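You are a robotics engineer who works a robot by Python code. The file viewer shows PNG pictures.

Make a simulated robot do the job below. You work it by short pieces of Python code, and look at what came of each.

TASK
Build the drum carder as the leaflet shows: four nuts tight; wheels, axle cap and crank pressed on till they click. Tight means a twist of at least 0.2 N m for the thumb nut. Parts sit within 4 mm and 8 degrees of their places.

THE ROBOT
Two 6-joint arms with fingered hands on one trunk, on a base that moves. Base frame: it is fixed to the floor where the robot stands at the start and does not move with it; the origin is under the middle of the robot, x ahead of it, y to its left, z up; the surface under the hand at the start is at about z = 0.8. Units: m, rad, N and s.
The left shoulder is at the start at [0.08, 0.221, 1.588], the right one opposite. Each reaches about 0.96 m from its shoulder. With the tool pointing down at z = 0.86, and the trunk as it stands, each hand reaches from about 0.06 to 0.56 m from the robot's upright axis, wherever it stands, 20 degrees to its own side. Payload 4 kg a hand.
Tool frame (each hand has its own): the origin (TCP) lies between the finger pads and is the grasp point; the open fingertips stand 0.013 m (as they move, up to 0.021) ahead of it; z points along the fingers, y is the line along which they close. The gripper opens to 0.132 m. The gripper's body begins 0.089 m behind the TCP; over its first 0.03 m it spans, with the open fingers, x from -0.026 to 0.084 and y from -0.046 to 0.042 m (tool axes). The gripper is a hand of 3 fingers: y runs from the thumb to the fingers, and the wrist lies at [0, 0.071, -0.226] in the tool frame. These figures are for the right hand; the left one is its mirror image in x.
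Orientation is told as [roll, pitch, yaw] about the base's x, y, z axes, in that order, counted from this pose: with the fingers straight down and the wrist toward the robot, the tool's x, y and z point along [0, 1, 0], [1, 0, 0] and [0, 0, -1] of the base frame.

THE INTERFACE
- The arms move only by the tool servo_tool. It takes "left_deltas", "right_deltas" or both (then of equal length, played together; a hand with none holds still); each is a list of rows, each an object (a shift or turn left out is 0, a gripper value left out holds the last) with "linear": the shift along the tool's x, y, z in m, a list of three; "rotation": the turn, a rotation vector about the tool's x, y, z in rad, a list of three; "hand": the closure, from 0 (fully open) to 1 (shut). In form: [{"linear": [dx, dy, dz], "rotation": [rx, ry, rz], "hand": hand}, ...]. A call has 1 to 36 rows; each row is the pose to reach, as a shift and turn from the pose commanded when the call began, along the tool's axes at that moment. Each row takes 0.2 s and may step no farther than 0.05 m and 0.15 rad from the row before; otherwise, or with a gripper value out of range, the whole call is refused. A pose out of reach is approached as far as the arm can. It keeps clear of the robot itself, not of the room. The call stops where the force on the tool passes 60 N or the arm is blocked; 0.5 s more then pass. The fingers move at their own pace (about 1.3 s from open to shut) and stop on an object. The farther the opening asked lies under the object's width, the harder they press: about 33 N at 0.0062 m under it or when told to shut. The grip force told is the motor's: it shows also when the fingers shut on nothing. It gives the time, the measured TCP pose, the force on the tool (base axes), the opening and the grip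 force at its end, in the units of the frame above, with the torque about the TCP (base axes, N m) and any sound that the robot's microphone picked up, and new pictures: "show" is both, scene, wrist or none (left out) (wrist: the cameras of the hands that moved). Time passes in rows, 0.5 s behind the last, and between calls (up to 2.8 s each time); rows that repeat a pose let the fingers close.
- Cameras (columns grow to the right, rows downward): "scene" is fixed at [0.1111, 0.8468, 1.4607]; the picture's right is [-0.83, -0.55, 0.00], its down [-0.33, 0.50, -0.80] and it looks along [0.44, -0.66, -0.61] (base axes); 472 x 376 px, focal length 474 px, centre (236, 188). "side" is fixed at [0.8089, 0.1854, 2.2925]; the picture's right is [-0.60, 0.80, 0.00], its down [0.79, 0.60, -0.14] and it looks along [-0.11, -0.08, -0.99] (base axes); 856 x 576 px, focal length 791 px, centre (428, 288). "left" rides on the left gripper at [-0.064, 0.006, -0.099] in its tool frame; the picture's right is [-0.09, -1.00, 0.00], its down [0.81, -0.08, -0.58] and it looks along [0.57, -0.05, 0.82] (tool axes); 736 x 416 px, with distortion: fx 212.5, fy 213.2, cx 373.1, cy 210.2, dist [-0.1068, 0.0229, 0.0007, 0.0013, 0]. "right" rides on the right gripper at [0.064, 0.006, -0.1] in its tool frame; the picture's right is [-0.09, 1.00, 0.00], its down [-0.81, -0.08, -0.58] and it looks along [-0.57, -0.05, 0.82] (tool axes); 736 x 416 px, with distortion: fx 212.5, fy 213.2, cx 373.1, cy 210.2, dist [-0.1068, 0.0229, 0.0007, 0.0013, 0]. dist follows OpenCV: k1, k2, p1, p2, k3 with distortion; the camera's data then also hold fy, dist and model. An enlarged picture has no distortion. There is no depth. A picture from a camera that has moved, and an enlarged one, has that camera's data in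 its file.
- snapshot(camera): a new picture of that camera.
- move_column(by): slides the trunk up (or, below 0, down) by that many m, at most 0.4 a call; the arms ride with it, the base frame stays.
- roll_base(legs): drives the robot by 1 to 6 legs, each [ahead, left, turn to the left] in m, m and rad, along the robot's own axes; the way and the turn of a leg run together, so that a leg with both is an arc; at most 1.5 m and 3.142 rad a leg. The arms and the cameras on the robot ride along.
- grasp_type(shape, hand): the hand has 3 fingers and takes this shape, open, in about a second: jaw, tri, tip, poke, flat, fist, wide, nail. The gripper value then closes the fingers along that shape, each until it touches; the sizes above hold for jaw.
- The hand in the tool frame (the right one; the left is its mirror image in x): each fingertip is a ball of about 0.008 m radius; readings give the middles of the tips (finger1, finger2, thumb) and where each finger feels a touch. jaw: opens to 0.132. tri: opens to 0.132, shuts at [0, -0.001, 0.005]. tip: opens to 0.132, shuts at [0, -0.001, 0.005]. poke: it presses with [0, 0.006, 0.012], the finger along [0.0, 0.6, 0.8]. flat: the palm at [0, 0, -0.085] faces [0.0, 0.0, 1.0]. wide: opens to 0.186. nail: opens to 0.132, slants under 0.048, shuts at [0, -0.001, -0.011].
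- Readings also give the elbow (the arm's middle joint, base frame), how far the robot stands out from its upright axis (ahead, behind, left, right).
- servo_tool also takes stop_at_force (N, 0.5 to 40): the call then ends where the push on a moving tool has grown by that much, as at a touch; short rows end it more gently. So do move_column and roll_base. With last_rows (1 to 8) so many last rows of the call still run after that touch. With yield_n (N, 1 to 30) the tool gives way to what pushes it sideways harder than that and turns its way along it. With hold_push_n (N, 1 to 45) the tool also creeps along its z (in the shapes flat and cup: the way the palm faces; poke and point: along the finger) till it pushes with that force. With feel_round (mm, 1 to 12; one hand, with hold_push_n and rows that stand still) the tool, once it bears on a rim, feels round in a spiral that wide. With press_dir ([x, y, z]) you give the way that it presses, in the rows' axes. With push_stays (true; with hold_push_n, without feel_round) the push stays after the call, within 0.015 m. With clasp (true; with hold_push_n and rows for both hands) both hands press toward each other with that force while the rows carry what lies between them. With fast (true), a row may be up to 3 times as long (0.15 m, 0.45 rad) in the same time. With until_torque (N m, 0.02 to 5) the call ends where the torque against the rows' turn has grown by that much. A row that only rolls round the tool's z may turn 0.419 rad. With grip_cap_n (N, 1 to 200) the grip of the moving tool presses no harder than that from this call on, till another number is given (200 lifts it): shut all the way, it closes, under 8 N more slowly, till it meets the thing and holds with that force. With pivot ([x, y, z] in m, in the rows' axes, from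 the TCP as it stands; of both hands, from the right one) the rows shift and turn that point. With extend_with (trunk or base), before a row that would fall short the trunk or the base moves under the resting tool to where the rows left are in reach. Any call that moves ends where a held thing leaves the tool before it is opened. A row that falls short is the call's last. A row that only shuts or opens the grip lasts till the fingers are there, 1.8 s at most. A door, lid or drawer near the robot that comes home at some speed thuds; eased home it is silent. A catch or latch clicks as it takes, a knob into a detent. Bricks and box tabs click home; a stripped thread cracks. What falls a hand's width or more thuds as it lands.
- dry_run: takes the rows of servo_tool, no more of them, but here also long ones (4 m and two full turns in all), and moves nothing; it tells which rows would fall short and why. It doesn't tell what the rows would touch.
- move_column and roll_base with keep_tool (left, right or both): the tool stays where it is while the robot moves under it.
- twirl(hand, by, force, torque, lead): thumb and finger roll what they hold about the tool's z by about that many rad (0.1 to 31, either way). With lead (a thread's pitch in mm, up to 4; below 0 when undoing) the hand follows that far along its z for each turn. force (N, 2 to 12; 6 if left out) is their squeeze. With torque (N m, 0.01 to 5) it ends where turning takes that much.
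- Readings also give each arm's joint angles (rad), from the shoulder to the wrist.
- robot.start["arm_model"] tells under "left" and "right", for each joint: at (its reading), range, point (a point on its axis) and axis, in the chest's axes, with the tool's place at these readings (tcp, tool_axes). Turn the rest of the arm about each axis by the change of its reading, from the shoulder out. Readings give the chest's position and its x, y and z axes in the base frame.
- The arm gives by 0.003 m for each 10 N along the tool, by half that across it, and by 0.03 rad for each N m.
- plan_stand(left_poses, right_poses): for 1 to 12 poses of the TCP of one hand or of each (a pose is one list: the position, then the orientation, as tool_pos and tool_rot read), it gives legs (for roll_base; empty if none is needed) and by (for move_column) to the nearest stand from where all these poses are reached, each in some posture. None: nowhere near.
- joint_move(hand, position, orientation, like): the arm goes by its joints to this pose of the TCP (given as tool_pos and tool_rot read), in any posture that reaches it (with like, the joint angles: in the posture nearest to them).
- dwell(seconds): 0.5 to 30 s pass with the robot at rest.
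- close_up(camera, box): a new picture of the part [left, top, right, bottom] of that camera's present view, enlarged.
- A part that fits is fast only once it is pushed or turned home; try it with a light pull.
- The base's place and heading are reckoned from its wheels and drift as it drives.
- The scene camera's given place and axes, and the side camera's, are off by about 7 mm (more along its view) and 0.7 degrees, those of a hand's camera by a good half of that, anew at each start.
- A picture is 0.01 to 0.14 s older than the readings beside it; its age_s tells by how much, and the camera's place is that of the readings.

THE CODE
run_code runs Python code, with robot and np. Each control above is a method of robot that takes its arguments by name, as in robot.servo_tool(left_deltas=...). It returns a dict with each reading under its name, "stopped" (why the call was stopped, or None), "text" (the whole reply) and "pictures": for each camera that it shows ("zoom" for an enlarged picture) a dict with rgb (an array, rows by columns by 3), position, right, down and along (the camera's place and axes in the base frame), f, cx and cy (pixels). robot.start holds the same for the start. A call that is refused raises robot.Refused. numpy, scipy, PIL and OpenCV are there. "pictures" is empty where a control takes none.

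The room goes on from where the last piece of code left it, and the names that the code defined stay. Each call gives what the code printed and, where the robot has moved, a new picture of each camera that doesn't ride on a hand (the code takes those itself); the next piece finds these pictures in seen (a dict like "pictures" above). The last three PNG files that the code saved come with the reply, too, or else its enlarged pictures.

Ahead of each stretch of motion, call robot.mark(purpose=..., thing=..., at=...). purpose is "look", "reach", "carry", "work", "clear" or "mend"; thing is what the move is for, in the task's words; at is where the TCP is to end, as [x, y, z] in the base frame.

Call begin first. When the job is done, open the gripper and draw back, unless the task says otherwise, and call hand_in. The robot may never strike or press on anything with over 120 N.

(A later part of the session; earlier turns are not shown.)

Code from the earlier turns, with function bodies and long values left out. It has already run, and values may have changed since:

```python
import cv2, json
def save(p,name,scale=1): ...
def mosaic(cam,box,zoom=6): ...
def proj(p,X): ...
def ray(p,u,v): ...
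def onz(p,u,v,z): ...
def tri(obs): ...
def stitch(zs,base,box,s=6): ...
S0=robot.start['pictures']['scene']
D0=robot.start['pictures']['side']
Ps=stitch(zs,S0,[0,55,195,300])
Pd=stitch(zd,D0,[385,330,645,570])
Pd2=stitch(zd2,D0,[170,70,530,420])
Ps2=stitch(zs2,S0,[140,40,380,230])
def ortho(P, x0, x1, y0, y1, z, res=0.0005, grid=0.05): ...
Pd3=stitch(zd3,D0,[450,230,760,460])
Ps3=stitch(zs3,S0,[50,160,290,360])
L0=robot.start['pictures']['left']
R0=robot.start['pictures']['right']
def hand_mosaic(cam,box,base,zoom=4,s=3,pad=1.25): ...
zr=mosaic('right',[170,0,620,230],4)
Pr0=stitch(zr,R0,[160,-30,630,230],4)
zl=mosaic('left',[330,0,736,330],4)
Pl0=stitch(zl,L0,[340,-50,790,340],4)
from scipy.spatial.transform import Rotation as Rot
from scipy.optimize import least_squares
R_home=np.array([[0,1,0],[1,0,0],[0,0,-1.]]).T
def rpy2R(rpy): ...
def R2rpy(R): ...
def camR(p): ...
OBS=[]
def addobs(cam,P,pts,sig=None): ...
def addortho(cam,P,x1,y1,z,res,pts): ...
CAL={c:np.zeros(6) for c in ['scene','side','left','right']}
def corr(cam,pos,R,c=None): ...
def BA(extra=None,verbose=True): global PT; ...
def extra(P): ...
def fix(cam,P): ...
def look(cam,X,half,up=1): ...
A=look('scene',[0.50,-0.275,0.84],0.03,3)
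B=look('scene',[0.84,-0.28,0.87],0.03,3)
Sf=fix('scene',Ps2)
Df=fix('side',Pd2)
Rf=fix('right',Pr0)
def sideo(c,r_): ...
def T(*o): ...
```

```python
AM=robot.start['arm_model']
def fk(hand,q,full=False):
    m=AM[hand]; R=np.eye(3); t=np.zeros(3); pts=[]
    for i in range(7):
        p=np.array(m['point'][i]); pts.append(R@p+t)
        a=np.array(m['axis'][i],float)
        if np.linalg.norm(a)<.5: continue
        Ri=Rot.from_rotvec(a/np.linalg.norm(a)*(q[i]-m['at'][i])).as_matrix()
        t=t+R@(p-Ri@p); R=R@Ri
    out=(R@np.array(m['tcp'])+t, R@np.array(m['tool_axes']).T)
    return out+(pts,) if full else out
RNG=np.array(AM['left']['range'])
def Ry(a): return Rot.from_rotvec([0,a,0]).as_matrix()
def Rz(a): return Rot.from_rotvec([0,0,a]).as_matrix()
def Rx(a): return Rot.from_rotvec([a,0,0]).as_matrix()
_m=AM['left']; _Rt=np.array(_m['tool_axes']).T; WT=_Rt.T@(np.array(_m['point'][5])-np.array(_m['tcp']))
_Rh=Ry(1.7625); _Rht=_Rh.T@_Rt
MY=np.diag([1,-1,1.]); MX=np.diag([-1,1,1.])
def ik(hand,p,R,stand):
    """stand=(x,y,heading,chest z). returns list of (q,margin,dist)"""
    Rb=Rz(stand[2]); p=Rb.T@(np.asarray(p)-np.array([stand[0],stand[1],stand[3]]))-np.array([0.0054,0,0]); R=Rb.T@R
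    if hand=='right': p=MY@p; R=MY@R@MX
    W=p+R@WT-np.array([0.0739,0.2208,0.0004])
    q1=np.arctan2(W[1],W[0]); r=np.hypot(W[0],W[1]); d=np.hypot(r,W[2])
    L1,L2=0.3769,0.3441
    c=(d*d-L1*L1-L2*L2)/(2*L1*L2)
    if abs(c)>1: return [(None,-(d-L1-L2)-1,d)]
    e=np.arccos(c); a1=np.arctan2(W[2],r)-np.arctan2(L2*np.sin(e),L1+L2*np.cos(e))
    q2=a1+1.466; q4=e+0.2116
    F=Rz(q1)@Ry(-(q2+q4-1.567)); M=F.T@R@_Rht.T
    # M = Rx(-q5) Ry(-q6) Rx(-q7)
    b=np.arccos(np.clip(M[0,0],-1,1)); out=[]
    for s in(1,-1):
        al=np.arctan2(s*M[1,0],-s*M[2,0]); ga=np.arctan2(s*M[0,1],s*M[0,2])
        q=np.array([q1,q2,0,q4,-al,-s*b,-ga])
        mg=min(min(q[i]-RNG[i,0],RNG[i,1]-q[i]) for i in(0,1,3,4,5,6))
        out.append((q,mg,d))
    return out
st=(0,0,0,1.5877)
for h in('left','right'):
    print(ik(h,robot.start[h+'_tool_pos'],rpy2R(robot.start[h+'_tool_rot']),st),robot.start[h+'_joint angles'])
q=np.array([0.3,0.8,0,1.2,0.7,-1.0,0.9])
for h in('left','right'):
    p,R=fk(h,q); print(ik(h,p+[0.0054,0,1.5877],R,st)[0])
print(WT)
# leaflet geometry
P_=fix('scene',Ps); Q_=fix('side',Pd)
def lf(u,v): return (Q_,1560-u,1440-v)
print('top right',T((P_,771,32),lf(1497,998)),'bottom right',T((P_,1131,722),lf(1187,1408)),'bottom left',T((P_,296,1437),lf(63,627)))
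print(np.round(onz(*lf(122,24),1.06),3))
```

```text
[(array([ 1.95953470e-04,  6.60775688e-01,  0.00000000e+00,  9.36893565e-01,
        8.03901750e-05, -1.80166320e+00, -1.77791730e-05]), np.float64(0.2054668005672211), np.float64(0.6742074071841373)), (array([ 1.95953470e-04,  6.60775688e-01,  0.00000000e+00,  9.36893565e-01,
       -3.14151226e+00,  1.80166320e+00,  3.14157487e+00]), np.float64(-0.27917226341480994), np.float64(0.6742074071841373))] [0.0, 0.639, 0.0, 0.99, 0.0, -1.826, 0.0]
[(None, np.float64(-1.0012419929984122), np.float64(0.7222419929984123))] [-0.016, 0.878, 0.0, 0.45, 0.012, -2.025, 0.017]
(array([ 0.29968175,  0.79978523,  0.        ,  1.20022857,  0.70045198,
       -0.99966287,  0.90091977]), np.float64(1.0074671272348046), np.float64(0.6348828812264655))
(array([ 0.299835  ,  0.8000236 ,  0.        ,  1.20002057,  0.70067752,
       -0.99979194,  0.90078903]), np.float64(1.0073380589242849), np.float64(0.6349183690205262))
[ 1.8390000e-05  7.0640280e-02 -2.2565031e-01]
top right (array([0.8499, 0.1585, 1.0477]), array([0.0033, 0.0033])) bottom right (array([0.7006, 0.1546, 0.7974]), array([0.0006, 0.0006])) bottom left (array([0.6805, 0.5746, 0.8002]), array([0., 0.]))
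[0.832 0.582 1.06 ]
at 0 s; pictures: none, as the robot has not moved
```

```python
print('base button',T((fix('scene',S0),404.5,338),(fix('side',D0),479.5,122.5)))
d2r=np.pi/180
YB=4.25*d2r; YM=2.68*d2r
CB=np.mean([PT[n] for n in('bFL','bFR','bNL','bNR')],0)
def cb(v,u,z): return np.array([*(CB[:2]+(Rz(YB)@[v,u,0])[:2]),z])
def Rdown(yaw,lean=0,pitch=0): return Rz(yaw)@R_home@Ry(lean)@Rx(pitch)
def best(hand,p,R,st):
    s=max(ik(hand,p,R,st),key=lambda a:a[1]); return s
jobs={'tray':([.503,-.275,.856],cb(0,.118,.866),[0,90,180,270]),
'wallN':([.8408,-.0863,.88],cb(-.062,0,.89),[0,180]),
'wallF':([.886,-.084,.88],cb(.062,0,.89),[0,180]),
'small':([.648,-.055,.84],cb(0,.046,.90),[90,270]),
'big':([.643,.06,.91],cb(0,-.046,.93),[0,180]),
'railN':([.756,-.09,.832],cb(-.062,0,.915),[0,180]),
'railF':([.796,-.089,.832],cb(.062,0,.915),[0,180]),
'brush':([.8815,-.286,.88],cb(0,-.1655,.89),[0,45,90,135,180,225,270,315]),
'nutA':([.75,.10,.82],cb(.062,.15,.93),[0,45,90,135,180,225,270,315]),
'nutD':([.45,.096,.82],cb(-.062,.15,.93),[0,45,90,135,180,225,270,315]),
}
for st in [(0.09,0,0,1.40),(0.09,0.1,0,1.40),(0.09,0.1,0,1.25),(0.09,0.2,0,1.3)]:
    print(st)
    for n,(a,b,ys) in jobs.items():
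        s=''
        for h in('left','right'):
            for y in ys:
                A_=best(h,a,Rdown(y*d2r+YM),st);B_=best(h,b,Rdown(y*d2r+YB),st)
                if min(A_[1],B_[1])>0: s+=' %s%d(%.2f %.2f d%.2f j7 %.1f>%.1f)'%(h[0],y,A_[1],B_[1],A_[2],A_[0][6],B_[0][6])
        print('  ',n,s)
```

```text
base button (array([ 0.1535, -0.1364,  0.2465]), array([0.001, 0.001]))
(0.09, 0, 0, 1.4)
   tray  l180(0.65 0.44 d0.65 j7 -2.0>2.6)
   wallN  r180(0.08 0.74 d0.68 j7 -2.9>-2.0)
   wallF 
   small  l270(0.07 0.27 d0.68 j7 -1.0>-2.0)
   big  l180(0.27 0.02 d0.51 j7 -2.7>3.0) r180(0.40 0.72 d0.56 j7 -2.6>-2.2)
   railN  l180(0.65 0.19 d0.69 j7 -2.4>2.8) r180(0.10 0.70 d0.63 j7 -2.9>-2.0)
   railF 
   brush  r180(0.08 0.67 d0.71 j7 2.9>-2.3)
   nutA  l135(0.58 0.27 d0.64 j7 2.4>1.9) l180(0.22 0.38 d0.63 j7 -2.8>2.6) l225(0.73 0.17 d0.66 j7 -1.9>-2.8) l270(0.39 0.38 d0.71 j7 -1.1>-2.1)
   nutD  l135(0.33 0.09 d0.43 j7 2.7>1.9) l180(0.49 0.49 d0.43 j7 -2.5>2.5) l225(0.37 0.03 d0.46 j7 -1.7>-3.0)
(0.09, 0.1, 0, 1.4)
   tray 
   wallN 
   wallF 
   small  r270(0.28 0.74 d0.59 j7 1.6>2.3)
   big  r180(0.21 0.61 d0.51 j7 -2.8>-2.3)
   railN 
   railF 
   brush 
   nutA  l135(0.40 0.31 d0.66 j7 2.6>2.1) l180(0.45 0.20 d0.66 j7 -2.6>2.8) l225(0.70 0.34 d0.70 j7 -1.7>-2.7)
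   nutD  l180(0.63 0.31 d0.47 j7 -2.2>2.7) l225(0.22 0.24 d0.51 j7 -1.6>-2.8) r180(0.61 0.47 d0.46 j7 -2.3>-1.9) r225(0.11 0.16 d0.46 j7 2.9>-2.8) r270(0.57 0.59 d0.48 j7 2.0>2.4)
(0.09, 0.1, 0, 1.25)
   tray  l180(0.48 0.12 d0.68 j7 -2.0>2.9) r180(0.22 0.65 d0.35 j7 2.7>-2.1)
   wallN 
   wallF 
   small 
   big  r180(0.12 0.29 d0.46 j7 -2.9>-2.5)
   railN 
   railF 
   brush  r135(0.45 0.00 d0.69 j7 -2.6>-2.1) r180(0.18 0.32 d0.68 j7 2.8>-2.7) r225(0.45 0.04 d0.71 j7 1.9>3.0)
   nutA  l135(0.26 0.01 d0.59 j7 2.7>2.3) l180(0.30 0.10 d0.59 j7 -2.7>2.9) l225(0.37 0.21 d0.63 j7 -2.0>-2.8)
   nutD  l180(0.29 0.08 d0.37 j7 -2.5>2.9) r180(0.26 0.46 d0.36 j7 -2.6>-2.1) r225(0.04 0.09 d0.35 j7 3.0>-2.9) r270(0.20 0.43 d0.38 j7 2.3>2.6)
(0.09, 0.2, 0, 1.3)
   tray  r180(0.39 0.57 d0.43 j7 2.5>-2.3)
   wallN  r180(0.02 0.35 d0.64 j7 3.0>-2.5)
   wallF  r180(0.03 0.47 d0.68 j7 3.0>-2.5)
   small 
   big  l180(0.45 0.14 d0.57 j7 -2.5>-2.9)
   railN  r180(0.04 0.30 d0.57 j7 3.0>-2.5)
   railF  r180(0.04 0.44 d0.61 j7 3.0>-2.6)
   brush 
   nutA  l135(0.15 0.16 d0.65 j7 2.9>2.4) l225(0.52 0.25 d0.70 j7 -1.7>-2.6) r135(0.54 0.35 d0.61 j7 -2.1>-1.5) r180(0.04 0.61 d0.58 j7 -3.0>-2.3) r270(0.30 0.61 d0.64 j7 1.7>2.3)
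   nutD  l180(0.39 0.00 d0.47 j7 -2.2>3.0) r135(0.21 0.00 d0.38 j7 -2.0>-1.6) r180(0.22 0.37 d0.35 j7 -2.7>-2.3) r225(0.23 0.00 d0.35 j7 2.6>-3.0) r270(0.15 0.46 d0.38 j7 2.0>2.5)
at 0 s; pictures: none, as the robot has not moved
```

```python
from scipy.spatial.transform import Slerp
for uv in [(356,356),(360,345),(368,332),(385,319),(420,320)]: print(np.round(onz(fix('scene',S0),*uv,0.2465),3),end=' ')
print()
def wrap(a): return (a+np.pi)%(2*np.pi)-np.pi
def qmargin(q): return min(min(q[i]-RNG[i,0],RNG[i,1]-q[i]) for i in(0,1,3,4,5,6))
def track(hand,poses,st,q0=None):
    res=[]
    sols=[ik(hand,p,R,st) for p,R in poses]
    if any(s[0][0] is None for s in sols): return (min(s[0][1] for s in sols if s[0][0] is None),None)
    starts=[q0] if q0 is not None else [s[0] for s in sols[0]]
    for qs in starts:
        q=np.array(qs,float); mg=9; Q=[]
        for s in sols:
            c=[q+wrap(a[0]-q) for a in s]; q=min(c,key=lambda a:np.abs(a-q).sum())
            mg=min(mg,qmargin(q),(0.721-s[0][2])*10,abs(q[5])*1.5); Q.append(q)
        res.append((mg,np.array(Q)))
    return max(res,key=lambda a:a[0])
def carry(a,Ra,b,Rb,zt=1.0,n=7):
    sl=Slerp([0,1],Rot.from_matrix([Ra,Rb])); a=np.array(a);b=np.array(b)
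    P=[(a,Ra)]
    for t in np.linspace(0,1,n):
        p=a+(b-a)*t; p[2]=max(zt,p[2]); P.append((p,sl(t).as_matrix()))
    return P+[(b,Rb)]
import itertools,time
jobs2={k:jobs[k] for k in['tray','wallN','wallF','small','big','railN','railF']}
t0=time.time()
for st in [(0.12,y,0,z) for y in(-0.03,0.05,0.13,0.2) for z in(1.2,1.32,1.44)]:
    print(st)
    for n,(a,b,ys) in jobs2.items():
        o=[]
        for h in('left','right'):
            for y in ys:
                for l in(-30,-15,0,15,30):
                    m,Q=track(h,carry(a,Rdown(y*d2r+YM,l*d2r),b,Rdown(y*d2r+YB,l*d2r)),st)
                    if m>0.05:o.append((round(m-abs(l)*0.005,2),h[0],y,l,round(m,2)))
        print('   ',n,[x[1:] for x in sorted(o)[::-1][:4]].__repr__().replace('np.float64',''))
print(time.time()-t0)
```

```text
[0.251 0.002 0.246] [ 0.255 -0.039  0.246] [ 0.252 -0.095  0.246] [ 0.226 -0.17   0.246] [ 0.135 -0.226  0.246] 
(0.12, -0.03, 0, 1.2)
    tray []
    wallN [('r', 180, 15, (0.12)), ('r', 180, -15, (0.11)), ('r', 180, -30, (0.16))]
    wallF [('r', 180, -15, (0.09)), ('r', 180, -30, (0.11))]
    small []
    big [('r', 180, -30, (0.18)), ('r', 180, -15, (0.06))]
    railN [('r', 180, -15, (0.12)), ('r', 180, -30, (0.18)), ('r', 180, 15, (0.07))]
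    railF [('r', 180, -15, (0.12)), ('r', 180, -30, (0.15)), ('l', 180, -30, (0.06))]
(0.12, -0.03, 0, 1.32)
    tray []
    wallN [('r', 180, 0, (0.05)), ('r', 180, -15, (0.08))]
    wallF [('r', 180, -15, (0.05))]
    small [('r', 270, 30, (0.29)), ('r', 270, 15, (0.09))]
    big [('r', 180, -30, (0.49)), ('r', 180, -15, (0.34)), ('r', 180, 0, (0.26)), ('r', 180, 15, (0.14))]
    railN [('r', 180, 0, (0.06)), ('r', 180, -15, (0.1))]
    railF [('r', 180, -15, (0.08))]
(0.12, -0.03, 0, 1.44)
    tray []
    wallN []
    wallF []
    small []
    big [('r', 180, -15, (0.47)), ('r', 180, -30, (0.46)), ('r', 180, 0, (0.25)), ('l', 180, -30, (0.17))]
    railN [('r', 180, 0, (0.1)), ('r', 180, -15, (0.05))]
    railF []
(0.12, 0.05, 0, 1.2)
    tray []
    wallN []
    wallF []
    small []
    big [('r', 180, -30, (0.11))]
    railN [('r', 180, -30, (0.05))]
    railF [('r', 180, 15, (0.06))]
(0.12, 0.05, 0, 1.32)
    tray []
    wallN [('r', 180, 30, (0.09))]
    wallF []
    small [('r', 270, 30, (0.19))]
    big [('r', 180, -15, (0.3)), ('r', 180, 0, (0.19)), ('r', 180, -30, (0.34)), ('r', 180, 15, (0.19))]
    railN [('r', 180, 30, (0.15)), ('r', 180, 15, (0.07))]
    railF [('r', 180, 15, (0.05))]
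(0.12, 0.05, 0, 1.44)
    tray []
    wallN [('r', 180, 15, (0.07))]
    wallF []
    small [('r', 270, 30, (0.45)), ('r', 270, 15, (0.25)), ('r', 270, 0, (0.08)), ('l', 90, -30, (0.08))]
    big [('r', 180, 0, (0.29)), ('r', 180, -15, (0.32)), ('r', 180, 15, (0.28)), ('l', 180, -30, (0.32))]
    railN [('r', 180, 15, (0.07))]
    railF []
(0.12, 0.13, 0, 1.2)
    tray []
    wallN []
    wallF [('r', 180, 30, (0.17))]
    small []
    big [('r', 180, -30, (0.06))]
    railN []
    railF [('r', 180, 30, (0.14))]
(0.12, 0.13, 0, 1.32)
    tray []
    wallN [('r', 180, 30, (0.07))]
    wallF [('r', 180, 30, (0.17))]
    small [('r', 270, 30, (0.09))]
    big [('r', 180, -15, (0.16)), ('r', 180, 15, (0.16)), ('r', 180, 0, (0.07)), ('r', 180, -30, (0.18))]
    railN [('r', 180, 30, (0.07))]
    railF [('r', 180, 30, (0.23))]
(0.12, 0.13, 0, 1.44)
    tray [('l', 90, -30, (0.06))]
    wallN [('r', 180, 30, (0.25))]
    wallF []
    small [('r', 270, 30, (0.36)), ('l', 90, -30, (0.24)), ('r', 270, 15, (0.14))]
    big [('l', 180, -30, (0.34)), ('r', 180, 30, (0.33)), ('r', 180, 0, (0.14)), ('r', 180, 15, (0.2))]
    railN [('r', 180, 30, (0.25))]
    railF []
(0.12, 0.2, 0, 1.2)
    tray []
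    wallN []
    wallF [('r', 180, 30, (0.09))]
    small []
    big []
    railN []
    railF [('r', 180, 30, (0.09))]
(0.12, 0.2, 0, 1.32)
    tray []
    wallN []
    wallF [('r', 180, 30, (0.15))]
    small []
    big [('l', 180, 0, (0.1)), ('l', 180, 15, (0.14)), ('r', 180, 15, (0.11)), ('l', 180, -15, (0.08))]
    railN []
    railF [('r', 180, 30, (0.14))]
(0.12, 0.2, 0, 1.44)
    tray []
    wallN [('r', 180, 30, (0.18))]
    wallF [('r', 180, 30, (0.08))]
    small [('l', 90, -30, (0.24)), ('r', 270, 30, (0.23)), ('l', 90, -15, (0.15))]
    big [('l', 180, 0, (0.21)), ('l', 180, -15, (0.27)), ('r', 180, 30, (0.31)), ('l', 180, 15, (0.22))]
    railN [('r', 180, 30, (0.16))]
    railF [('r', 180, 30, (0.17))]
7.416188955307007
at 0 s; pictures: none, as the robot has not moved
```

```python
S0f=fix('scene',S0); D0f=fix('side',D0)
print('table edge',[np.round(onz(fix('side',Pd3),*proj(Pd3,[0.75-r_*0.0004,0.66-c*0.0004,0.825]),0.80),3) for c,r_ in[(160,951),(990,924)]],np.round(onz(*sideo(1280,1380),0.8),3))
print('wall foot',np.round(onz(*sideo(300,60),0.8),3),np.round(onz(*sideo(1250,22),0.8),3))
z=robot.close_up(camera='scene',box=[200,130,472,376])['pictures']['zoom']; 
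im=(255*(z['rgb']/255.)**0.6).astype(np.uint8); save(im,'a.png',2.5)
t0=time.time(); out=[]
for hd in(0,25,45,65):
  for y in(-0.25,-0.18,-0.11,-0.04,0.03,0.1):
    x=(0.12 if hd==0 else 0.09)-0.047*y
    row={}
    for n,(a,b,ys) in jobs2.items():
        o=[(0,)]
        for zc in(1.3,1.4,1.5,1.587):
            for yy in ys:
                if yy==0 and n!='tray': continue
                for l in(-15,0,15):
                    m,Q=track('right',carry(a,Rdown(yy*d2r+YM,l*d2r),b,Rdown(yy*d2r+YB,l*d2r),n=5),(x,y,hd*d2r,zc))
                    if m>0.03:o.append((round(float(m-abs(l)*0.005),2),zc,yy,l))
        row[n]=max(o)
    print(hd,y,row)
print(time.time()-t0)
```

```text
table edge [array([0.365, 0.61 , 0.8  ]), array([0.38 , 0.273, 0.8  ])] [ 0.409 -0.326  0.8  ]
wall foot [0.935 0.072 0.8  ] [ 0.954 -0.309  0.8  ]
0 -0.25 {'tray': (0,), 'wallN': (0,), 'wallF': (0,), 'small': (0,), 'big': (0,), 'railN': (0,), 'railF': (0,)}
0 -0.18 {'tray': (0,), 'wallN': (0,), 'wallF': (0,), 'small': (0,), 'big': (0,), 'railN': (0,), 'railF': (0,)}
0 -0.11 {'tray': (0,), 'wallN': (0.14, 1.3, 180, -15), 'wallF': (0,), 'small': (0,), 'big': (0.27, 1.3, 180, -15), 'railN': (0.19, 1.3, 180, -15), 'railF': (0,)}
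0 -0.04 {'tray': (0,), 'wallN': (0.08, 1.4, 180, 0), 'wallF': (0.0, 1.3, 180, -15), 'small': (0,), 'big': (0.4, 1.4, 180, -15), 'railN': (0.11, 1.4, 180, 0), 'railF': (0.03, 1.3, 180, -15)}
0 0.03 {'tray': (0,), 'wallN': (0.0, 1.4, 180, 15), 'wallF': (0,), 'small': (0.12, 1.4, 270, 15), 'big': (0.38, 1.5, 180, 0), 'railN': (0.02, 1.4, 180, 15), 'railF': (0,)}
0 0.1 {'tray': (0,), 'wallN': (0,), 'wallF': (0,), 'small': (0.24, 1.5, 270, 15), 'big': (0.31, 1.587, 180, 0), 'railN': (0,), 'railF': (0,)}
25 -0.25 {'tray': (0,), 'wallN': (0,), 'wallF': (0,), 'small': (0,), 'big': (0,), 'railN': (0,), 'railF': (0,)}
25 -0.18 {'tray': (0,), 'wallN': (0.2, 1.3, 180, -15), 'wallF': (0,), 'small': (0,), 'big': (0.22, 1.4, 180, -15), 'railN': (0.24, 1.3, 180, -15), 'railF': (0,)}
25 -0.11 {'tray': (0,), 'wallN': (0.12, 1.4, 180, 0), 'wallF': (0.07, 1.3, 180, -15), 'small': (0,), 'big': (0.42, 1.4, 180, -15), 'railN': (0.15, 1.4, 180, 0), 'railF': (0.1, 1.3, 180, -15)}
25 -0.04 {'tray': (0,), 'wallN': (0.05, 1.5, 180, 0), 'wallF': (0,), 'small': (0.12, 1.4, 270, 15), 'big': (0.47, 1.5, 180, 0), 'railN': (0.07, 1.5, 180, 0), 'railF': (0.02, 1.3, 180, 15)}
25 0.03 {'tray': (0,), 'wallN': (0,), 'wallF': (0,), 'small': (0.25, 1.5, 270, 15), 'big': (0.42, 1.587, 180, 0), 'railN': (0,), 'railF': (0,)}
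25 0.1 {'tray': (0,), 'wallN': (0,), 'wallF': (0,), 'small': (0.31, 1.587, 270, 15), 'big': (0.23, 1.587, 180, 15), 'railN': (0,), 'railF': (0,)}
45 -0.25 {'tray': (0,), 'wallN': (0.23, 1.3, 180, -15), 'wallF': (0,), 'small': (0,), 'big': (0.36, 1.4, 180, -15), 'railN': (0.18, 1.3, 180, -15), 'railF': (0,)}
45 -0.18 {'tray': (0,), 'wallN': (0.15, 1.4, 180, 0), 'wallF': (0.1, 1.3, 180, 0), 'small': (0.12, 1.4, 270, 15), 'big': (0.48, 1.5, 180, -15), 'railN': (0.18, 1.4, 180, 0), 'railF': (0.14, 1.3, 180, -15)}
45 -0.11 {'tray': (0,), 'wallN': (0.07, 1.5, 180, 0), 'wallF': (0.03, 1.3, 180, 15), 'small': (0.21, 1.5, 270, 15), 'big': (0.51, 1.5, 180, 0), 'railN': (0.1, 1.5, 180, 0), 'railF': (0.07, 1.3, 180, 15)}
45 -0.04 {'tray': (0,), 'wallN': (0,), 'wallF': (0,), 'small': (0.27, 1.5, 270, 15), 'big': (0.5, 1.587, 180, 0), 'railN': (0.0, 1.5, 180, 15), 'railF': (0,)}
45 0.03 {'tray': (0,), 'wallN': (0,), 'wallF': (0,), 'small': (0.31, 1.587, 270, 15), 'big': (0.31, 1.587, 180, 15), 'railN': (0,), 'railF': (0,)}
45 0.1 {'tray': (0,), 'wallN': (0,), 'wallF': (0,), 'small': (0.16, 1.587, 270, 15), 'big': (0.13, 1.587, 180, 15), 'railN': (0,), 'railF': (0,)}
65 -0.25 {'tray': (0,), 'wallN': (0.15, 1.4, 180, 0), 'wallF': (0.1, 1.3, 180, -15), 'small': (0.14, 1.4, 270, 15), 'big': (0.51, 1.5, 180, -15), 'railN': (0.18, 1.4, 180, 0), 'railF': (0.14, 1.3, 180, -15)}
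65 -0.18 {'tray': (0,), 'wallN': (0.06, 1.5, 180, 0), 'wallF': (0.05, 1.5, 180, 0), 'small': (0.28, 1.5, 270, 15), 'big': (0.58, 1.587, 180, -15), 'railN': (0.1, 1.5, 180, 0), 'railF': (0.08, 1.5, 180, 0)}
65 -0.11 {'tray': (0,), 'wallN': (0,), 'wallF': (0,), 'small': (0.3, 1.587, 270, 15), 'big': (0.53, 1.587, 180, 0), 'railN': (0.02, 1.587, 180, 15), 'railF': (0,)}
65 -0.04 {'tray': (0,), 'wallN': (0,), 'wallF': (0,), 'small': (0.28, 1.587, 270, 15), 'big': (0.33, 1.587, 180, 15), 'railN': (0,), 'railF': (0,)}
65 0.03 {'tray': (0,), 'wallN': (0,), 'wallF': (0,), 'small': (0.12, 1.587, 270, 15), 'big': (0.14, 1.587, 180, 15), 'railN': (0,), 'railF': (0,)}
65 0.1 {'tray': (0,), 'wallN': (0,), 'wallF': (0,), 'small': (-0.0, 1.587, 270, 15), 'big': (0,), 'railN': (0,), 'railF': (0,)}
5.407630443572998
at 0 s; pictures: a.png
```

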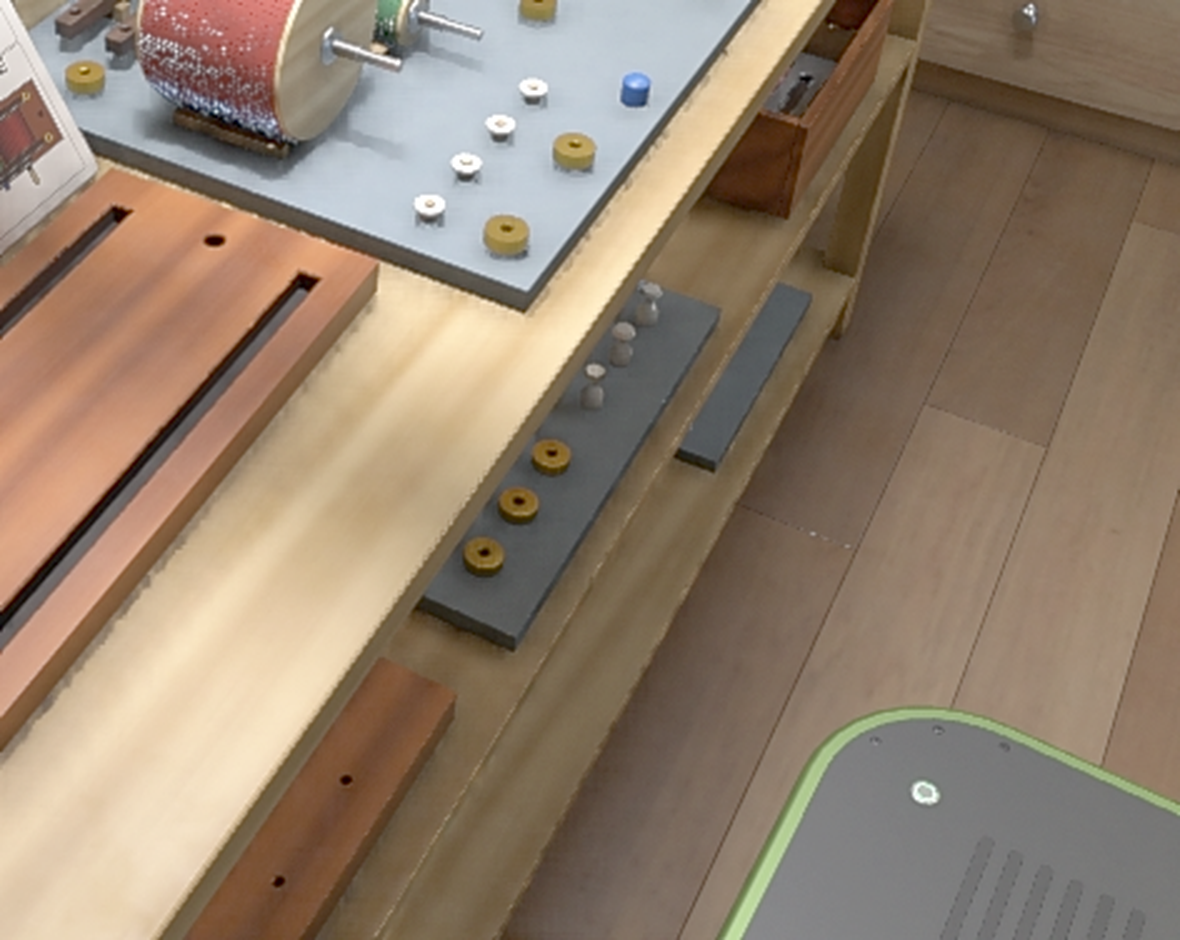

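```python
t0=time.time()
opts={'tray':[('left',90),('left',270),('left',180),('right',270),('right',90)],'wallN':[('right',180)],'wallF':[('right',180)],'small':[('left',90),('left',270),('right',270),('right',90)],'big':[('right',180)],'railN':[('right',180)],'railF':[('right',180)]}
for hd,x0,ys_ in[(2.7,0.12,(-0.1,-0.06,-0.02)),(15,0.10,(-0.14,-0.1,-0.06)),(30,0.09,(-0.18,-0.14,-0.1)),(50,0.09,(-0.24,-0.2,-0.16))]:
  for y in ys_:
    x=x0-0.047*y; row={}
    for n,(a,b,_) in jobs2.items():
        o=[(0,)]
        for zc in np.arange(1.187,1.6,0.05):
            for h,yy in opts[n]:
                for l in((0,) if n=='tray' else(-20,-10,0,10,20)):
                    m,Q=track(h,carry(a,Rdown(yy*d2r+YM,l*d2r),b,Rdown(yy*d2r+YB,l*d2r),n=5),(x,y,hd*d2r,zc))
                    if m>0.02:o.append((round(float(m-abs(l)*0.002),2),round(float(zc),2),h[0],yy,l))
        row[n]=max(o)
    print(hd,y,row)
print(time.time()-t0)
```

```text
2.7 -0.1 {'tray': (0,), 'wallN': (0.19, 1.19, 'r', 180, -20), 'wallF': (0.17, 1.19, 'r', 180, -20), 'small': (0.13, 1.59, 'l', 270, 20), 'big': (0.49, 1.39, 'r', 180, -20), 'railN': (0.22, 1.24, 'r', 180, -20), 'railF': (0.2, 1.19, 'r', 180, -20)}
2.7 -0.06 {'tray': (0,), 'wallN': (0.14, 1.19, 'r', 180, -20), 'wallF': (0.11, 1.19, 'r', 180, -20), 'small': (0.12, 1.34, 'r', 270, 20), 'big': (0.5, 1.44, 'r', 180, -20), 'railN': (0.15, 1.44, 'r', 180, -10), 'railF': (0.14, 1.19, 'r', 180, -20)}
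2.7 -0.02 {'tray': (0,), 'wallN': (0.08, 1.19, 'r', 180, -20), 'wallF': (0.06, 1.19, 'r', 180, -20), 'small': (0.25, 1.39, 'r', 270, 20), 'big': (0.45, 1.49, 'r', 180, -10), 'railN': (0.08, 1.44, 'r', 180, 0), 'railF': (0.08, 1.19, 'r', 180, -20)}
15 -0.14 {'tray': (0,), 'wallN': (0.22, 1.24, 'r', 180, -20), 'wallF': (0.16, 1.19, 'r', 180, -20), 'small': (0.2, 1.54, 'l', 270, 20), 'big': (0.47, 1.39, 'r', 180, -20), 'railN': (0.25, 1.29, 'r', 180, -20), 'railF': (0.18, 1.19, 'r', 180, -20)}
15 -0.1 {'tray': (0,), 'wallN': (0.16, 1.24, 'r', 180, -20), 'wallF': (0.15, 1.19, 'r', 180, -20), 'small': (0.11, 1.59, 'l', 90, -20), 'big': (0.56, 1.44, 'r', 180, -20), 'railN': (0.18, 1.39, 'r', 180, -10), 'railF': (0.17, 1.24, 'r', 180, -20)}
15 -0.06 {'tray': (0,), 'wallN': (0.1, 1.44, 'r', 180, 0), 'wallF': (0.1, 1.19, 'r', 180, -20), 'small': (0.24, 1.39, 'r', 270, 20), 'big': (0.5, 1.49, 'r', 180, -20), 'railN': (0.12, 1.49, 'r', 180, -10), 'railF': (0.12, 1.19, 'r', 180, -20)}
30 -0.18 {'tray': (0,), 'wallN': (0.23, 1.29, 'r', 180, -20), 'wallF': (0.23, 1.19, 'r', 180, -20), 'small': (0.17, 1.49, 'l', 270, 20), 'big': (0.48, 1.39, 'r', 180, -20), 'railN': (0.27, 1.34, 'r', 180, -20), 'railF': (0.21, 1.29, 'r', 180, -20)}
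30 -0.14 {'tray': (0,), 'wallN': (0.18, 1.24, 'r', 180, -20), 'wallF': (0.17, 1.19, 'r', 180, -20), 'small': (0.17, 1.34, 'r', 270, 20), 'big': (0.57, 1.44, 'r', 180, -20), 'railN': (0.21, 1.44, 'r', 180, -10), 'railF': (0.19, 1.24, 'r', 180, -20)}
30 -0.1 {'tray': (0,), 'wallN': (0.12, 1.24, 'r', 180, -20), 'wallF': (0.12, 1.19, 'r', 180, -20), 'small': (0.24, 1.39, 'r', 270, 20), 'big': (0.56, 1.49, 'r', 180, -10), 'railN': (0.14, 1.49, 'r', 180, -10), 'railF': (0.12, 1.44, 'r', 180, -10)}
50 -0.24 {'tray': (0,), 'wallN': (0.24, 1.29, 'r', 180, -20), 'wallF': (0.23, 1.24, 'r', 180, -20), 'small': (0.25, 1.39, 'l', 270, 20), 'big': (0.53, 1.44, 'r', 180, -20), 'railN': (0.29, 1.34, 'r', 180, -20), 'railF': (0.25, 1.34, 'r', 180, -20)}
50 -0.2 {'tray': (0,), 'wallN': (0.18, 1.44, 'r', 180, -10), 'wallF': (0.17, 1.24, 'r', 180, -20), 'small': (0.22, 1.39, 'l', 270, 20), 'big': (0.55, 1.49, 'r', 180, -20), 'railN': (0.22, 1.49, 'r', 180, -10), 'railF': (0.19, 1.39, 'r', 180, -10)}
50 -0.16 {'tray': (0,), 'wallN': (0.13, 1.49, 'r', 180, 0), 'wallF': (0.11, 1.24, 'r', 180, -20), 'small': (0.26, 1.44, 'r', 270, 10), 'big': (0.59, 1.54, 'r', 180, -20), 'railN': (0.17, 1.49, 'r', 180, 0), 'railF': (0.12, 1.49, 'r', 180, -10)}
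8.61982798576355
at 0 s; pictures: none, as the robot has not moved
```

```python
Z1=robot.close_up(camera='side',box=[0,0,430,290])['pictures']['zoom']; save(Z1,'a.png',1.5)
Z2=robot.close_up(camera='right',box=[330,190,736,416])['pictures']['zoom']; save((255*(Z2['rgb']/255.)**0.7).astype(np.uint8),'b.png',1.5)
Z3=robot.close_up(camera='scene',box=[190,0,400,165])['pictures']['zoom']; save(Z3,'c.png',2)
```

```text
at 0 s; pictures: a.png, b.png, c.png
```

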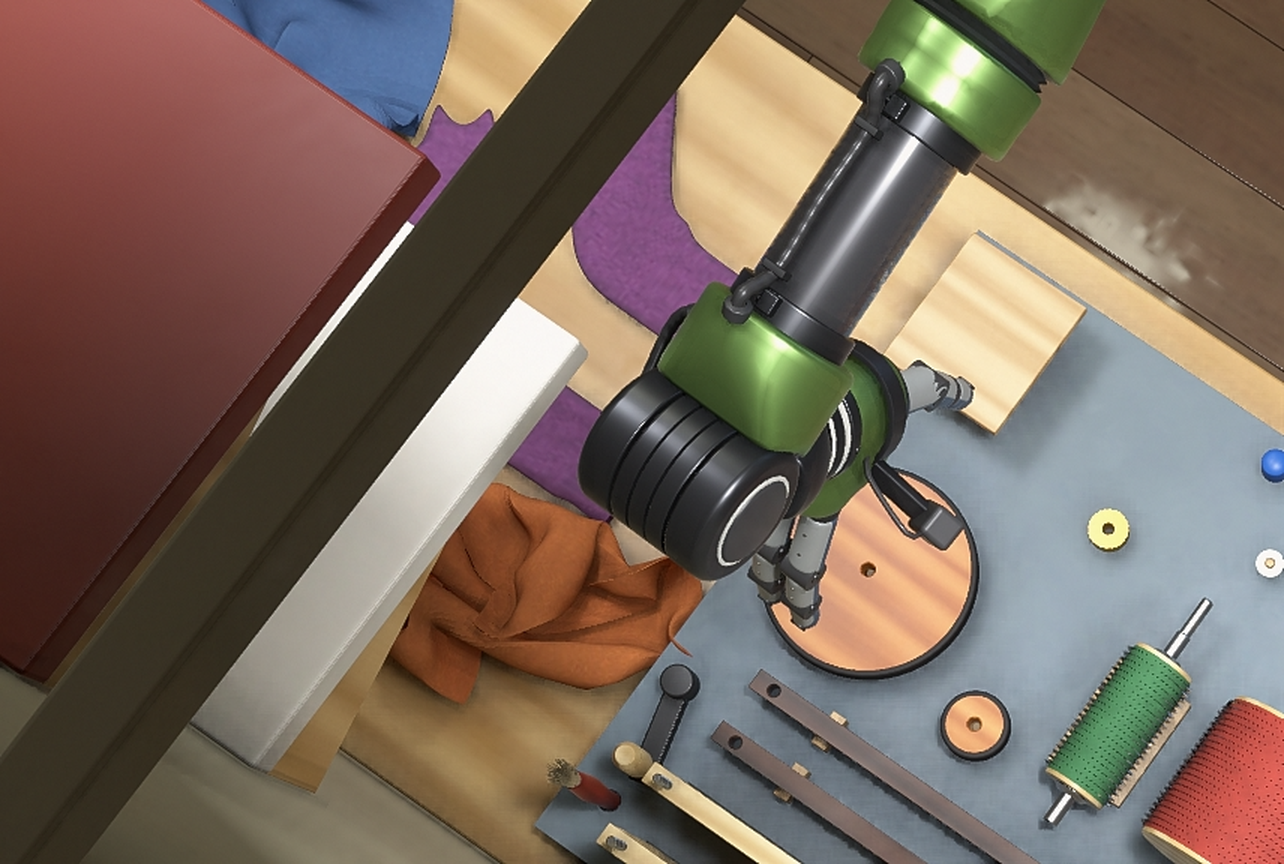

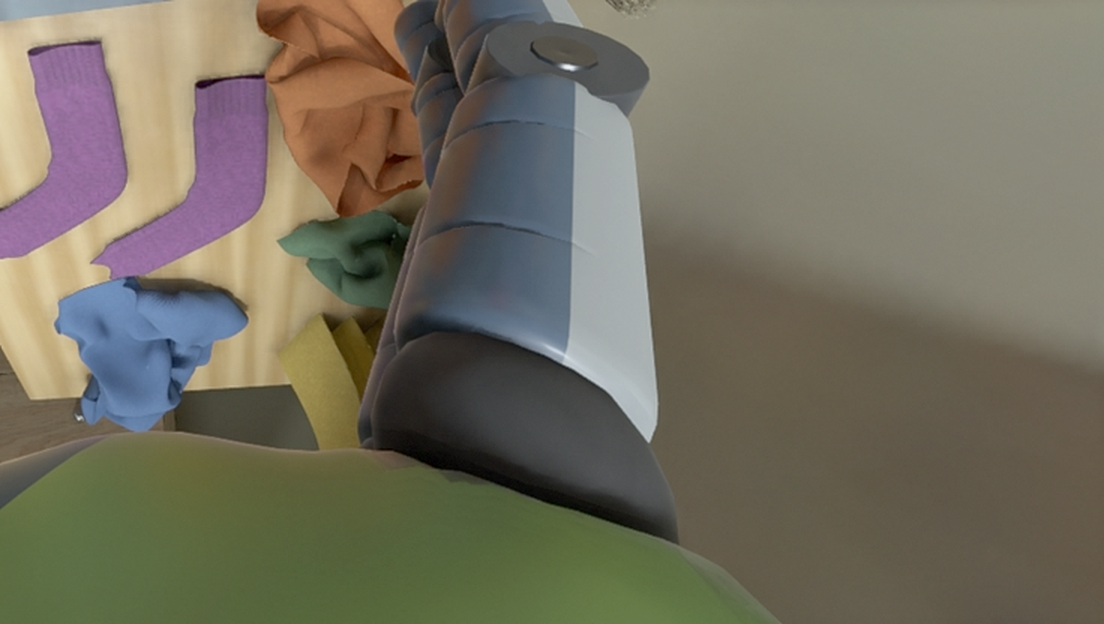

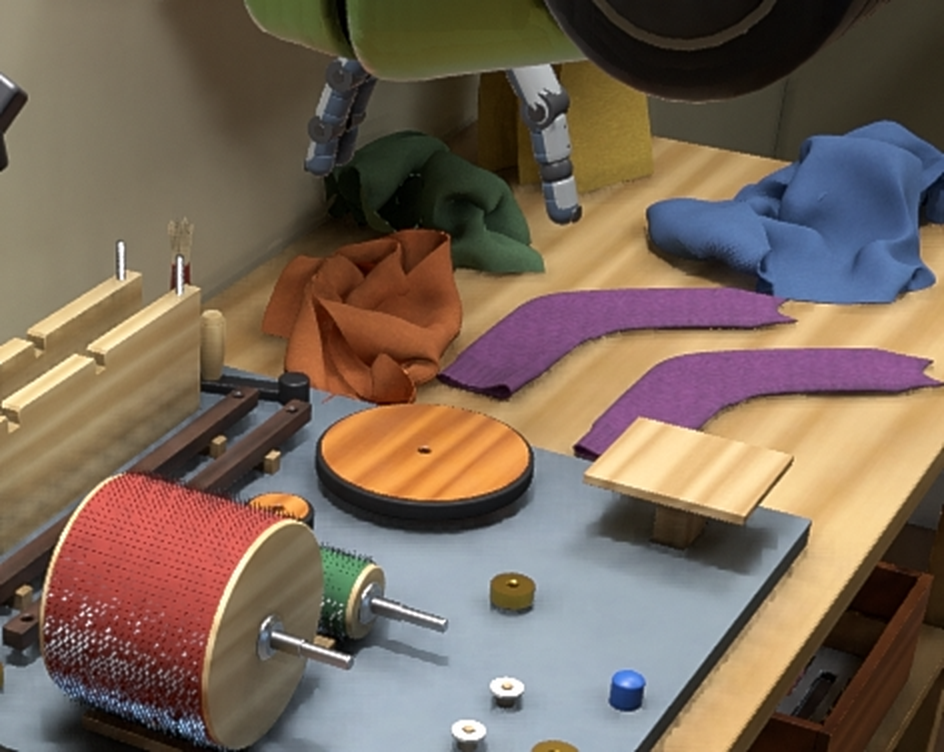

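```python
Zf=fix('side',Z1)
nw=np.array([np.cos(YM),np.sin(YM),0])
def onplane(p,u,v,X0,n):
    d=ray(p,u,v); return p['position']+d*((np.asarray(X0)-p['position'])@n)/(d@n)
for gap in(0,0.02):
    X0=np.array([0.935+gap,0.072,0.8])
    a=onplane(Zf,266/1.5,768/1.5,X0,nw); print('white far',np.round(a,3),'near',np.round(onz(Zf,580/1.5,343/1.5,a[2]),3),'bracket',np.round(onplane(Zf,316/1.5,792/1.5,X0,nw),3))
    a=onplane(Zf,25/1.5,672/1.5,X0,nw); print('red far',np.round(a,3),'near',np.round(onz(Zf,423/1.5,153/1.5,a[2]),3))
print('tray top',[np.round(onz(A,u,v,0.8585),4) for u,v in[(280,485),(921,650),(1120,410),(501,254)]])
print('tenon',[np.round(onz(A,u,v,0.8121),4) for u,v in[(552,753),(683,790),(770,683)]])
print('tray side ortho',[np.round(onz(*sideo(c,r_),0.8585),4) for c,r_ in[(1083,1048),(1094,1306),(1321,1299)]])
def show(hand,p,R,st):
    for q,m,d in ik(hand,p,R,st):
        if q is not None and m>-0.3: print('   ',hand,np.round(q,2),'m %.2f d %.3f'%(m,d))
        elif q is None: print('   far',d)
for st in[(0.10,-0.16,30*d2r,1.45),(0.10,-0.2,30*d2r,1.45),(0.11,-0.16,20*d2r,1.40),(0.11,-0.2,20*d2r,1.50)]:
    print(st); show('right',[.503,-.275,.856],Rdown(np.pi+YM),st); show('right',[.503,-.275,.95],Rdown(np.pi+YM),st)
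```

```text
white far [ 0.953 -0.314  1.165] near [ 0.696 -0.331  1.165] bracket [ 0.953 -0.307  1.12 ]
red far [ 0.953 -0.313  1.39 ] near [ 0.696 -0.328  1.39 ]
white far [ 0.977 -0.399  0.976] near [ 0.677 -0.418  0.976] bracket [ 0.977 -0.39   0.924]
red far [ 0.977 -0.397  1.239] near [ 0.677 -0.415  1.239]
tray top [array([ 0.551 , -0.2282,  0.8585]), array([ 0.4523, -0.2342,  0.8585]), array([ 0.4562, -0.3216,  0.8585]), array([ 0.5559, -0.3173,  0.8585])]
tenon [array([ 0.5131, -0.2561,  0.8121]), array([ 0.492 , -0.2568,  0.8121]), array([ 0.4943, -0.2952,  0.8121])]
tray side ortho [array([ 0.5515, -0.2288,  0.8585]), array([ 0.4521, -0.2339,  0.8585]), array([ 0.4558, -0.3213,  0.8585])]
(0.1, -0.16, 0.5235987755982988, 1.45)
    right [ 0.31 -0.62  0.    2.18 -0.14 -0.88 -2.92] m 0.08 d 0.401
    right [ 0.31 -0.62  0.    2.18  3.    0.88  0.22] m -0.14 d 0.401
    right [ 0.31 -0.61  0.    2.45 -0.12 -1.15 -2.97] m 0.04 d 0.316
    right [ 0.31 -0.61  0.    2.45  3.02  1.15  0.18] m -0.16 d 0.316
(0.1, -0.2, 0.5235987755982988, 1.45)
    right [ 0.08 -0.58  0.    2.16 -0.31 -0.95 -2.64] m 0.36 d 0.406
    right [ 0.08 -0.58  0.    2.16  2.83  0.95  0.5 ] m 0.03 d 0.406
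    right [ 0.08 -0.57  0.    2.43 -0.27 -1.22 -2.73] m 0.14 d 0.323
    right [ 0.08 -0.57  0.    2.43  2.87  1.22  0.41] m -0.01 d 0.323
(0.11, -0.16, 0.3490658503988659, 1.4)
    right [ 0.   -0.54  0.    2.29 -0.22 -1.08 -2.81] m 0.20 d 0.368
    right [ 0.   -0.54  0.    2.29  2.93  1.08  0.34] m -0.06 d 0.368
    right [ 0.   -0.48  0.    2.53 -0.19 -1.39 -2.87] m 0.04 d 0.290
    right [ 0.   -0.48  0.    2.53  2.95  1.39  0.27] m -0.09 d 0.290
(0.11, -0.2, 0.3490658503988659, 1.5)
    right [-0.19 -0.48  0.    1.96 -0.4  -0.89 -2.49] m 0.51 d 0.464
    right [-0.19 -0.48  0.    1.96  2.74  0.89  0.65] m 0.12 d 0.464
    right [-0.19 -0.49  0.    2.24 -0.34 -1.14 -2.61] m 0.32 d 0.382
    right [-0.19 -0.49  0.    2.24  2.8   1.14  0.53] m 0.06 d 0.382
at 0 s; pictures: none, as the robot has not moved
```

```python
ST=dict(robot.start); OFF=[np.eye(3),np.zeros(3)]   # world = OFF_R @ reported + OFF_t
LOG=[]
def upd(r,quiet=False,hand='right'):
    global LAST
    LAST=r
    for k,v in r.items():
        if k not in('pictures',): ST[k]=v
    LOG.append(r['text'])
    if not quiet: status(hand)
    return r
def pose(hand='right'):
    return OFF[0]@np.array(ST[hand+'_tool_pos'])+OFF[1], OFF[0]@rpy2R(ST[hand+'_tool_rot'])
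def stand():
    x,y,h=ST['robot x, y, heading']; p=OFF[0]@np.array([x,y,0])+OFF[1]
    return (p[0],p[1],h+np.arctan2(OFF[0][1,0],OFF[0][0,0]),ST['chest position'][2])
def status(hand='right'):
    p,R=pose(hand)
    print('t',ST['time_s'],'stopped',ST['stopped'],'| pos',np.round(p,4),'rpy',np.round(R2rpy(R)/d2r,2),'F',ST[hand+'_force'],'T',ST[hand+'_torque'],'w',ST[hand+'_grip_width'],'gf',ST[hand+'_gripper_force'],'q',ST[hand+'_joint angles'])
    known=('time_s','left_','right_','trunk travel','robot x','stands out','chest ')
    for l in LAST['text'].split('\n'):
        if not l.startswith(known) or 'touch' in l: print('   >',l)
def chest2w(p,R,st=None):
    st=st or stand(); Rb=Rz(st[2]); return Rb@(p+[0.0054,0,0])+[st[0],st[1],st[3]],Rb@R
def fkw(hand,q,st=None): return chest2w(*fk(hand,q),st)
def rv(Ra,Rb): return Rot.from_matrix(Ra.T@Rb).as_rotvec()
def dense(way,blend=0.04,n=30):
    """way: list of (p,R); corners rounded by quadratic beziers"""
    P=[np.array(w[0],float) for w in way]; Rs=[w[1] for w in way]; K=len(P)-1
    Ls=[np.linalg.norm(P[i+1]-P[i]) for i in range(K)]
    def at(i,t): return P[i]+(P[i+1]-P[i])*t, Rs[i]@Rot.from_rotvec(rv(Rs[i],Rs[i+1])*t).as_matrix()
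    def mix(a,b,t): return a[0]+(b[0]-a[0])*t, a[1]@Rot.from_rotvec(rv(a[1],b[1])*t).as_matrix()
    bl=blend if hasattr(blend,'__len__') else [blend]*(K-1)
    out=[]
    for i in range(K):
        t0=0 if i==0 else min(.5,bl[i-1]/max(Ls[i],1e-6)); t1=1 if i==K-1 else 1-min(.5,bl[i]/max(Ls[i],1e-6))
        out+=[at(i,t) for t in np.linspace(t0,t1,n)]
        if i<K-1:
            a=at(i,t1); c=at(i+1,min(.5,bl[i]/max(Ls[i+1],1e-6))); b=(P[i+1],Rs[i+1])
            out+=[mix(mix(a,b,t),mix(b,c,t),t) for t in np.linspace(0,1,n)[1:-1]]
    return out
def resample(D,v=0.04,w=0.12,n=None,ease=2.0):
    s=np.concatenate([[0],np.cumsum([max(np.linalg.norm(D[i+1][0]-D[i][0])/v,np.linalg.norm(rv(D[i][1],D[i+1][1]))/w,1e-9) for i in range(len(D)-1)])])
    if n is None: n=int(np.ceil(s[-1]+min(ease,s[-1]*0.8)+0.2)); 
    n=max(n,1)
    tt=(np.arange(n)+.5); vel=np.minimum(1,np.minimum(tt,n-tt)/max(ease,1e-6)); c=np.cumsum(vel)/vel.sum()*s[-1]
    out=[]
    for x in c:
        i=min(np.searchsorted(s,x,'right')-1,len(D)-2); t=np.clip((x-s[i])/(s[i+1]-s[i]),0,1)
        out.append((D[i][0]+(D[i+1][0]-D[i][0])*t, D[i][1]@Rot.from_rotvec(rv(D[i][1],D[i+1][1])*t).as_matrix()))
    return out
def torows(hand,poses,grip=None,p0=None):
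    p0,R0=p0 or pose(hand); rows=[]
    for i,(p,R) in enumerate(poses):
        r={'linear':[float(x) for x in R0.T@(p-p0)],'rotation':[float(x) for x in rv(R0,R)]}
        g=grip[i] if hasattr(grip,'__len__') else grip
        if g is not None: r['hand']=float(g)
        rows.append(r)
    return rows
def jpath(hand,qs,n=40):
    q0=np.array(ST[hand+'_joint angles']); p0,R0=pose(hand); e=p0-fkw(hand,q0)[0]; eR=rv(fkw(hand,q0)[1],R0)
    Q=[q0]+[np.array(q) for q in qs]; K=len(Q)-1; out=[]
    for t in np.linspace(0,1,n*K):
        B=[q for q in Q]
        while len(B)>1: B=[B[i]*(1-t)+B[i+1]*t for i in range(len(B)-1)]
        p,R=fkw(hand,B[0]); out.append((p+e*(1-t),R@Rot.from_rotvec(eR*(1-t)).as_matrix()))
    return out
def check(hand,poses):
    m,Q=track(hand,poses,stand(),ST[hand+'_joint angles'])
    if Q is None: print('  IK: out of reach',m); return m
    print('  IK: lim margin %.2f, maxstep %.2f, end q'%(min(qmargin(q) for q in Q),np.abs(np.diff(Q,axis=0)).max() if len(Q)>1 else 0),np.round(Q[-1],2),'min|q6| %.2f'%np.abs(Q[:,5]).min()); return m
def g4w(w): return float(np.clip(1-w/0.132,0,1))
P_ST=(0.05,-0.19,20*d2r,1.40)
TRAY=np.array([0.5039,-0.2754,0.8585]); YT=2.85*d2r
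for z_ in(0.858,0.92,0.96): show('right',[*TRAY[:2],z_],Rdown(np.pi+YT),P_ST)
for y in(0.1,0.15):
  for z_ in(0.866,0.95): show('right',cb(0,.118,z_),Rdown(np.pi+YB),(0.095-0.047*y,y,20*d2r,1.40))
qR=best('right',[*TRAY[:2],0.93],Rdown(np.pi+YT),P_ST)[0]
qL=np.array([0.15,-0.8,0,2.0,0,-1.6,0])
DR=jpath('right',[qR]); DL=jpath('left',[qL])
pr=resample(DR,w=0.135); pl=resample(DL,n=len(pr)); print(len(pr))
for a,b in list(zip(pr,pl))[::3]+[(pr[-1],pl[-1])]: print(np.round(a[0],3),np.round(R2rpy(a[1])/d2r),np.round(b[0],3),np.round(R2rpy(b[1])/d2r))
print(robot.dry_run(right_deltas=torows('right',pr),left_deltas=torows('left',pl))['text'])
```

```text
right [-0.02 -0.35  0.    2.17 -0.22 -1.16 -2.8 ] m 0.20 d 0.404
    right [-0.02 -0.35  0.    2.17  2.92  1.16  0.34] m -0.05 d 0.404
    right [-0.02 -0.3   0.    2.32 -0.21 -1.35 -2.84] m 0.16 d 0.357
    right [-0.02 -0.3   0.    2.32  2.93  1.35  0.3 ] m -0.07 d 0.357
    right [-0.02 -0.25  0.    2.41 -0.21 -1.49 -2.87] m 0.13 d 0.330
    right [-0.02 -0.25  0.    2.41  2.93  1.49  0.27] m -0.07 d 0.330
    right [-0.79  0.67  0.    0.89 -0.63 -1.25 -1.97] m 0.76 d 0.680
    right [-0.79  0.67  0.    0.89  2.51  1.25  1.17] m 0.35 d 0.680
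    right [-0.79  0.67  0.    1.13 -0.6  -1.45 -2.11] m 0.56 d 0.646
    right [-0.79  0.67  0.    1.13  2.54  1.45  1.03] m 0.32 d 0.646
    right [-0.75  0.51  0.    1.17 -0.6  -1.32 -2.07] m 0.69 d 0.641
    right [-0.75  0.51  0.    1.17  2.54  1.32  1.07] m 0.32 d 0.641
    right [-0.75  0.54  0.    1.36 -0.58 -1.51 -2.2 ] m 0.50 d 0.605
    right [-0.75  0.54  0.    1.36  2.56  1.51  0.94] m 0.30 d 0.605
26
[ 0.651 -0.209  1.028] [ 1. -1.  1.] [0.725 0.222 1.052] [ -0. -28.   0.]
[ 0.659 -0.185  1.01 ] [  9. -11.  16.] [0.672 0.231 1.001] [ -0. -27.   1.]
[ 0.65  -0.162  1.005] [ 12. -22.  35.] [0.607 0.239 0.953] [ -0. -26.   2.]
[ 0.623 -0.148  1.008] [  8. -31.  56.] [0.536 0.245 0.915] [ -0. -25.   3.]
[ 0.582 -0.143  1.016] [ -0. -34.  82.] [0.46  0.247 0.888] [ -0. -23.   4.]
[ 0.534 -0.151  1.029] [ -9. -31. 107.] [0.38  0.247 0.872] [ -0. -22.   5.]
[ 0.485 -0.17   1.047] [-12. -22. 129.] [0.299 0.244 0.87 ] [ -0. -20.   6.]
[ 0.439 -0.199  1.075] [ -9. -11. 147.] [0.219 0.238 0.88 ] [ -0. -19.   8.]
[ 0.402 -0.233  1.114] [ -1.  -1. 162.] [0.149 0.23  0.902] [ -0. -17.   9.]
[ 0.399 -0.236  1.118] [  0.   0. 163.] [0.143 0.229 0.904] [ -0. -17.   9.]
every row is in reach
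left fingertips at the last pose, as now bent (base frame): [[0.214, 0.228, 0.921], [0.21, 0.252, 0.921], [0.071, 0.219, 0.878]]
right fingertips at the last pose, as now bent (base frame): [[0.321, -0.225, 1.115], [0.328, -0.202, 1.115], [0.467, -0.258, 1.116]]
at 0 s; pictures: scene, side
```

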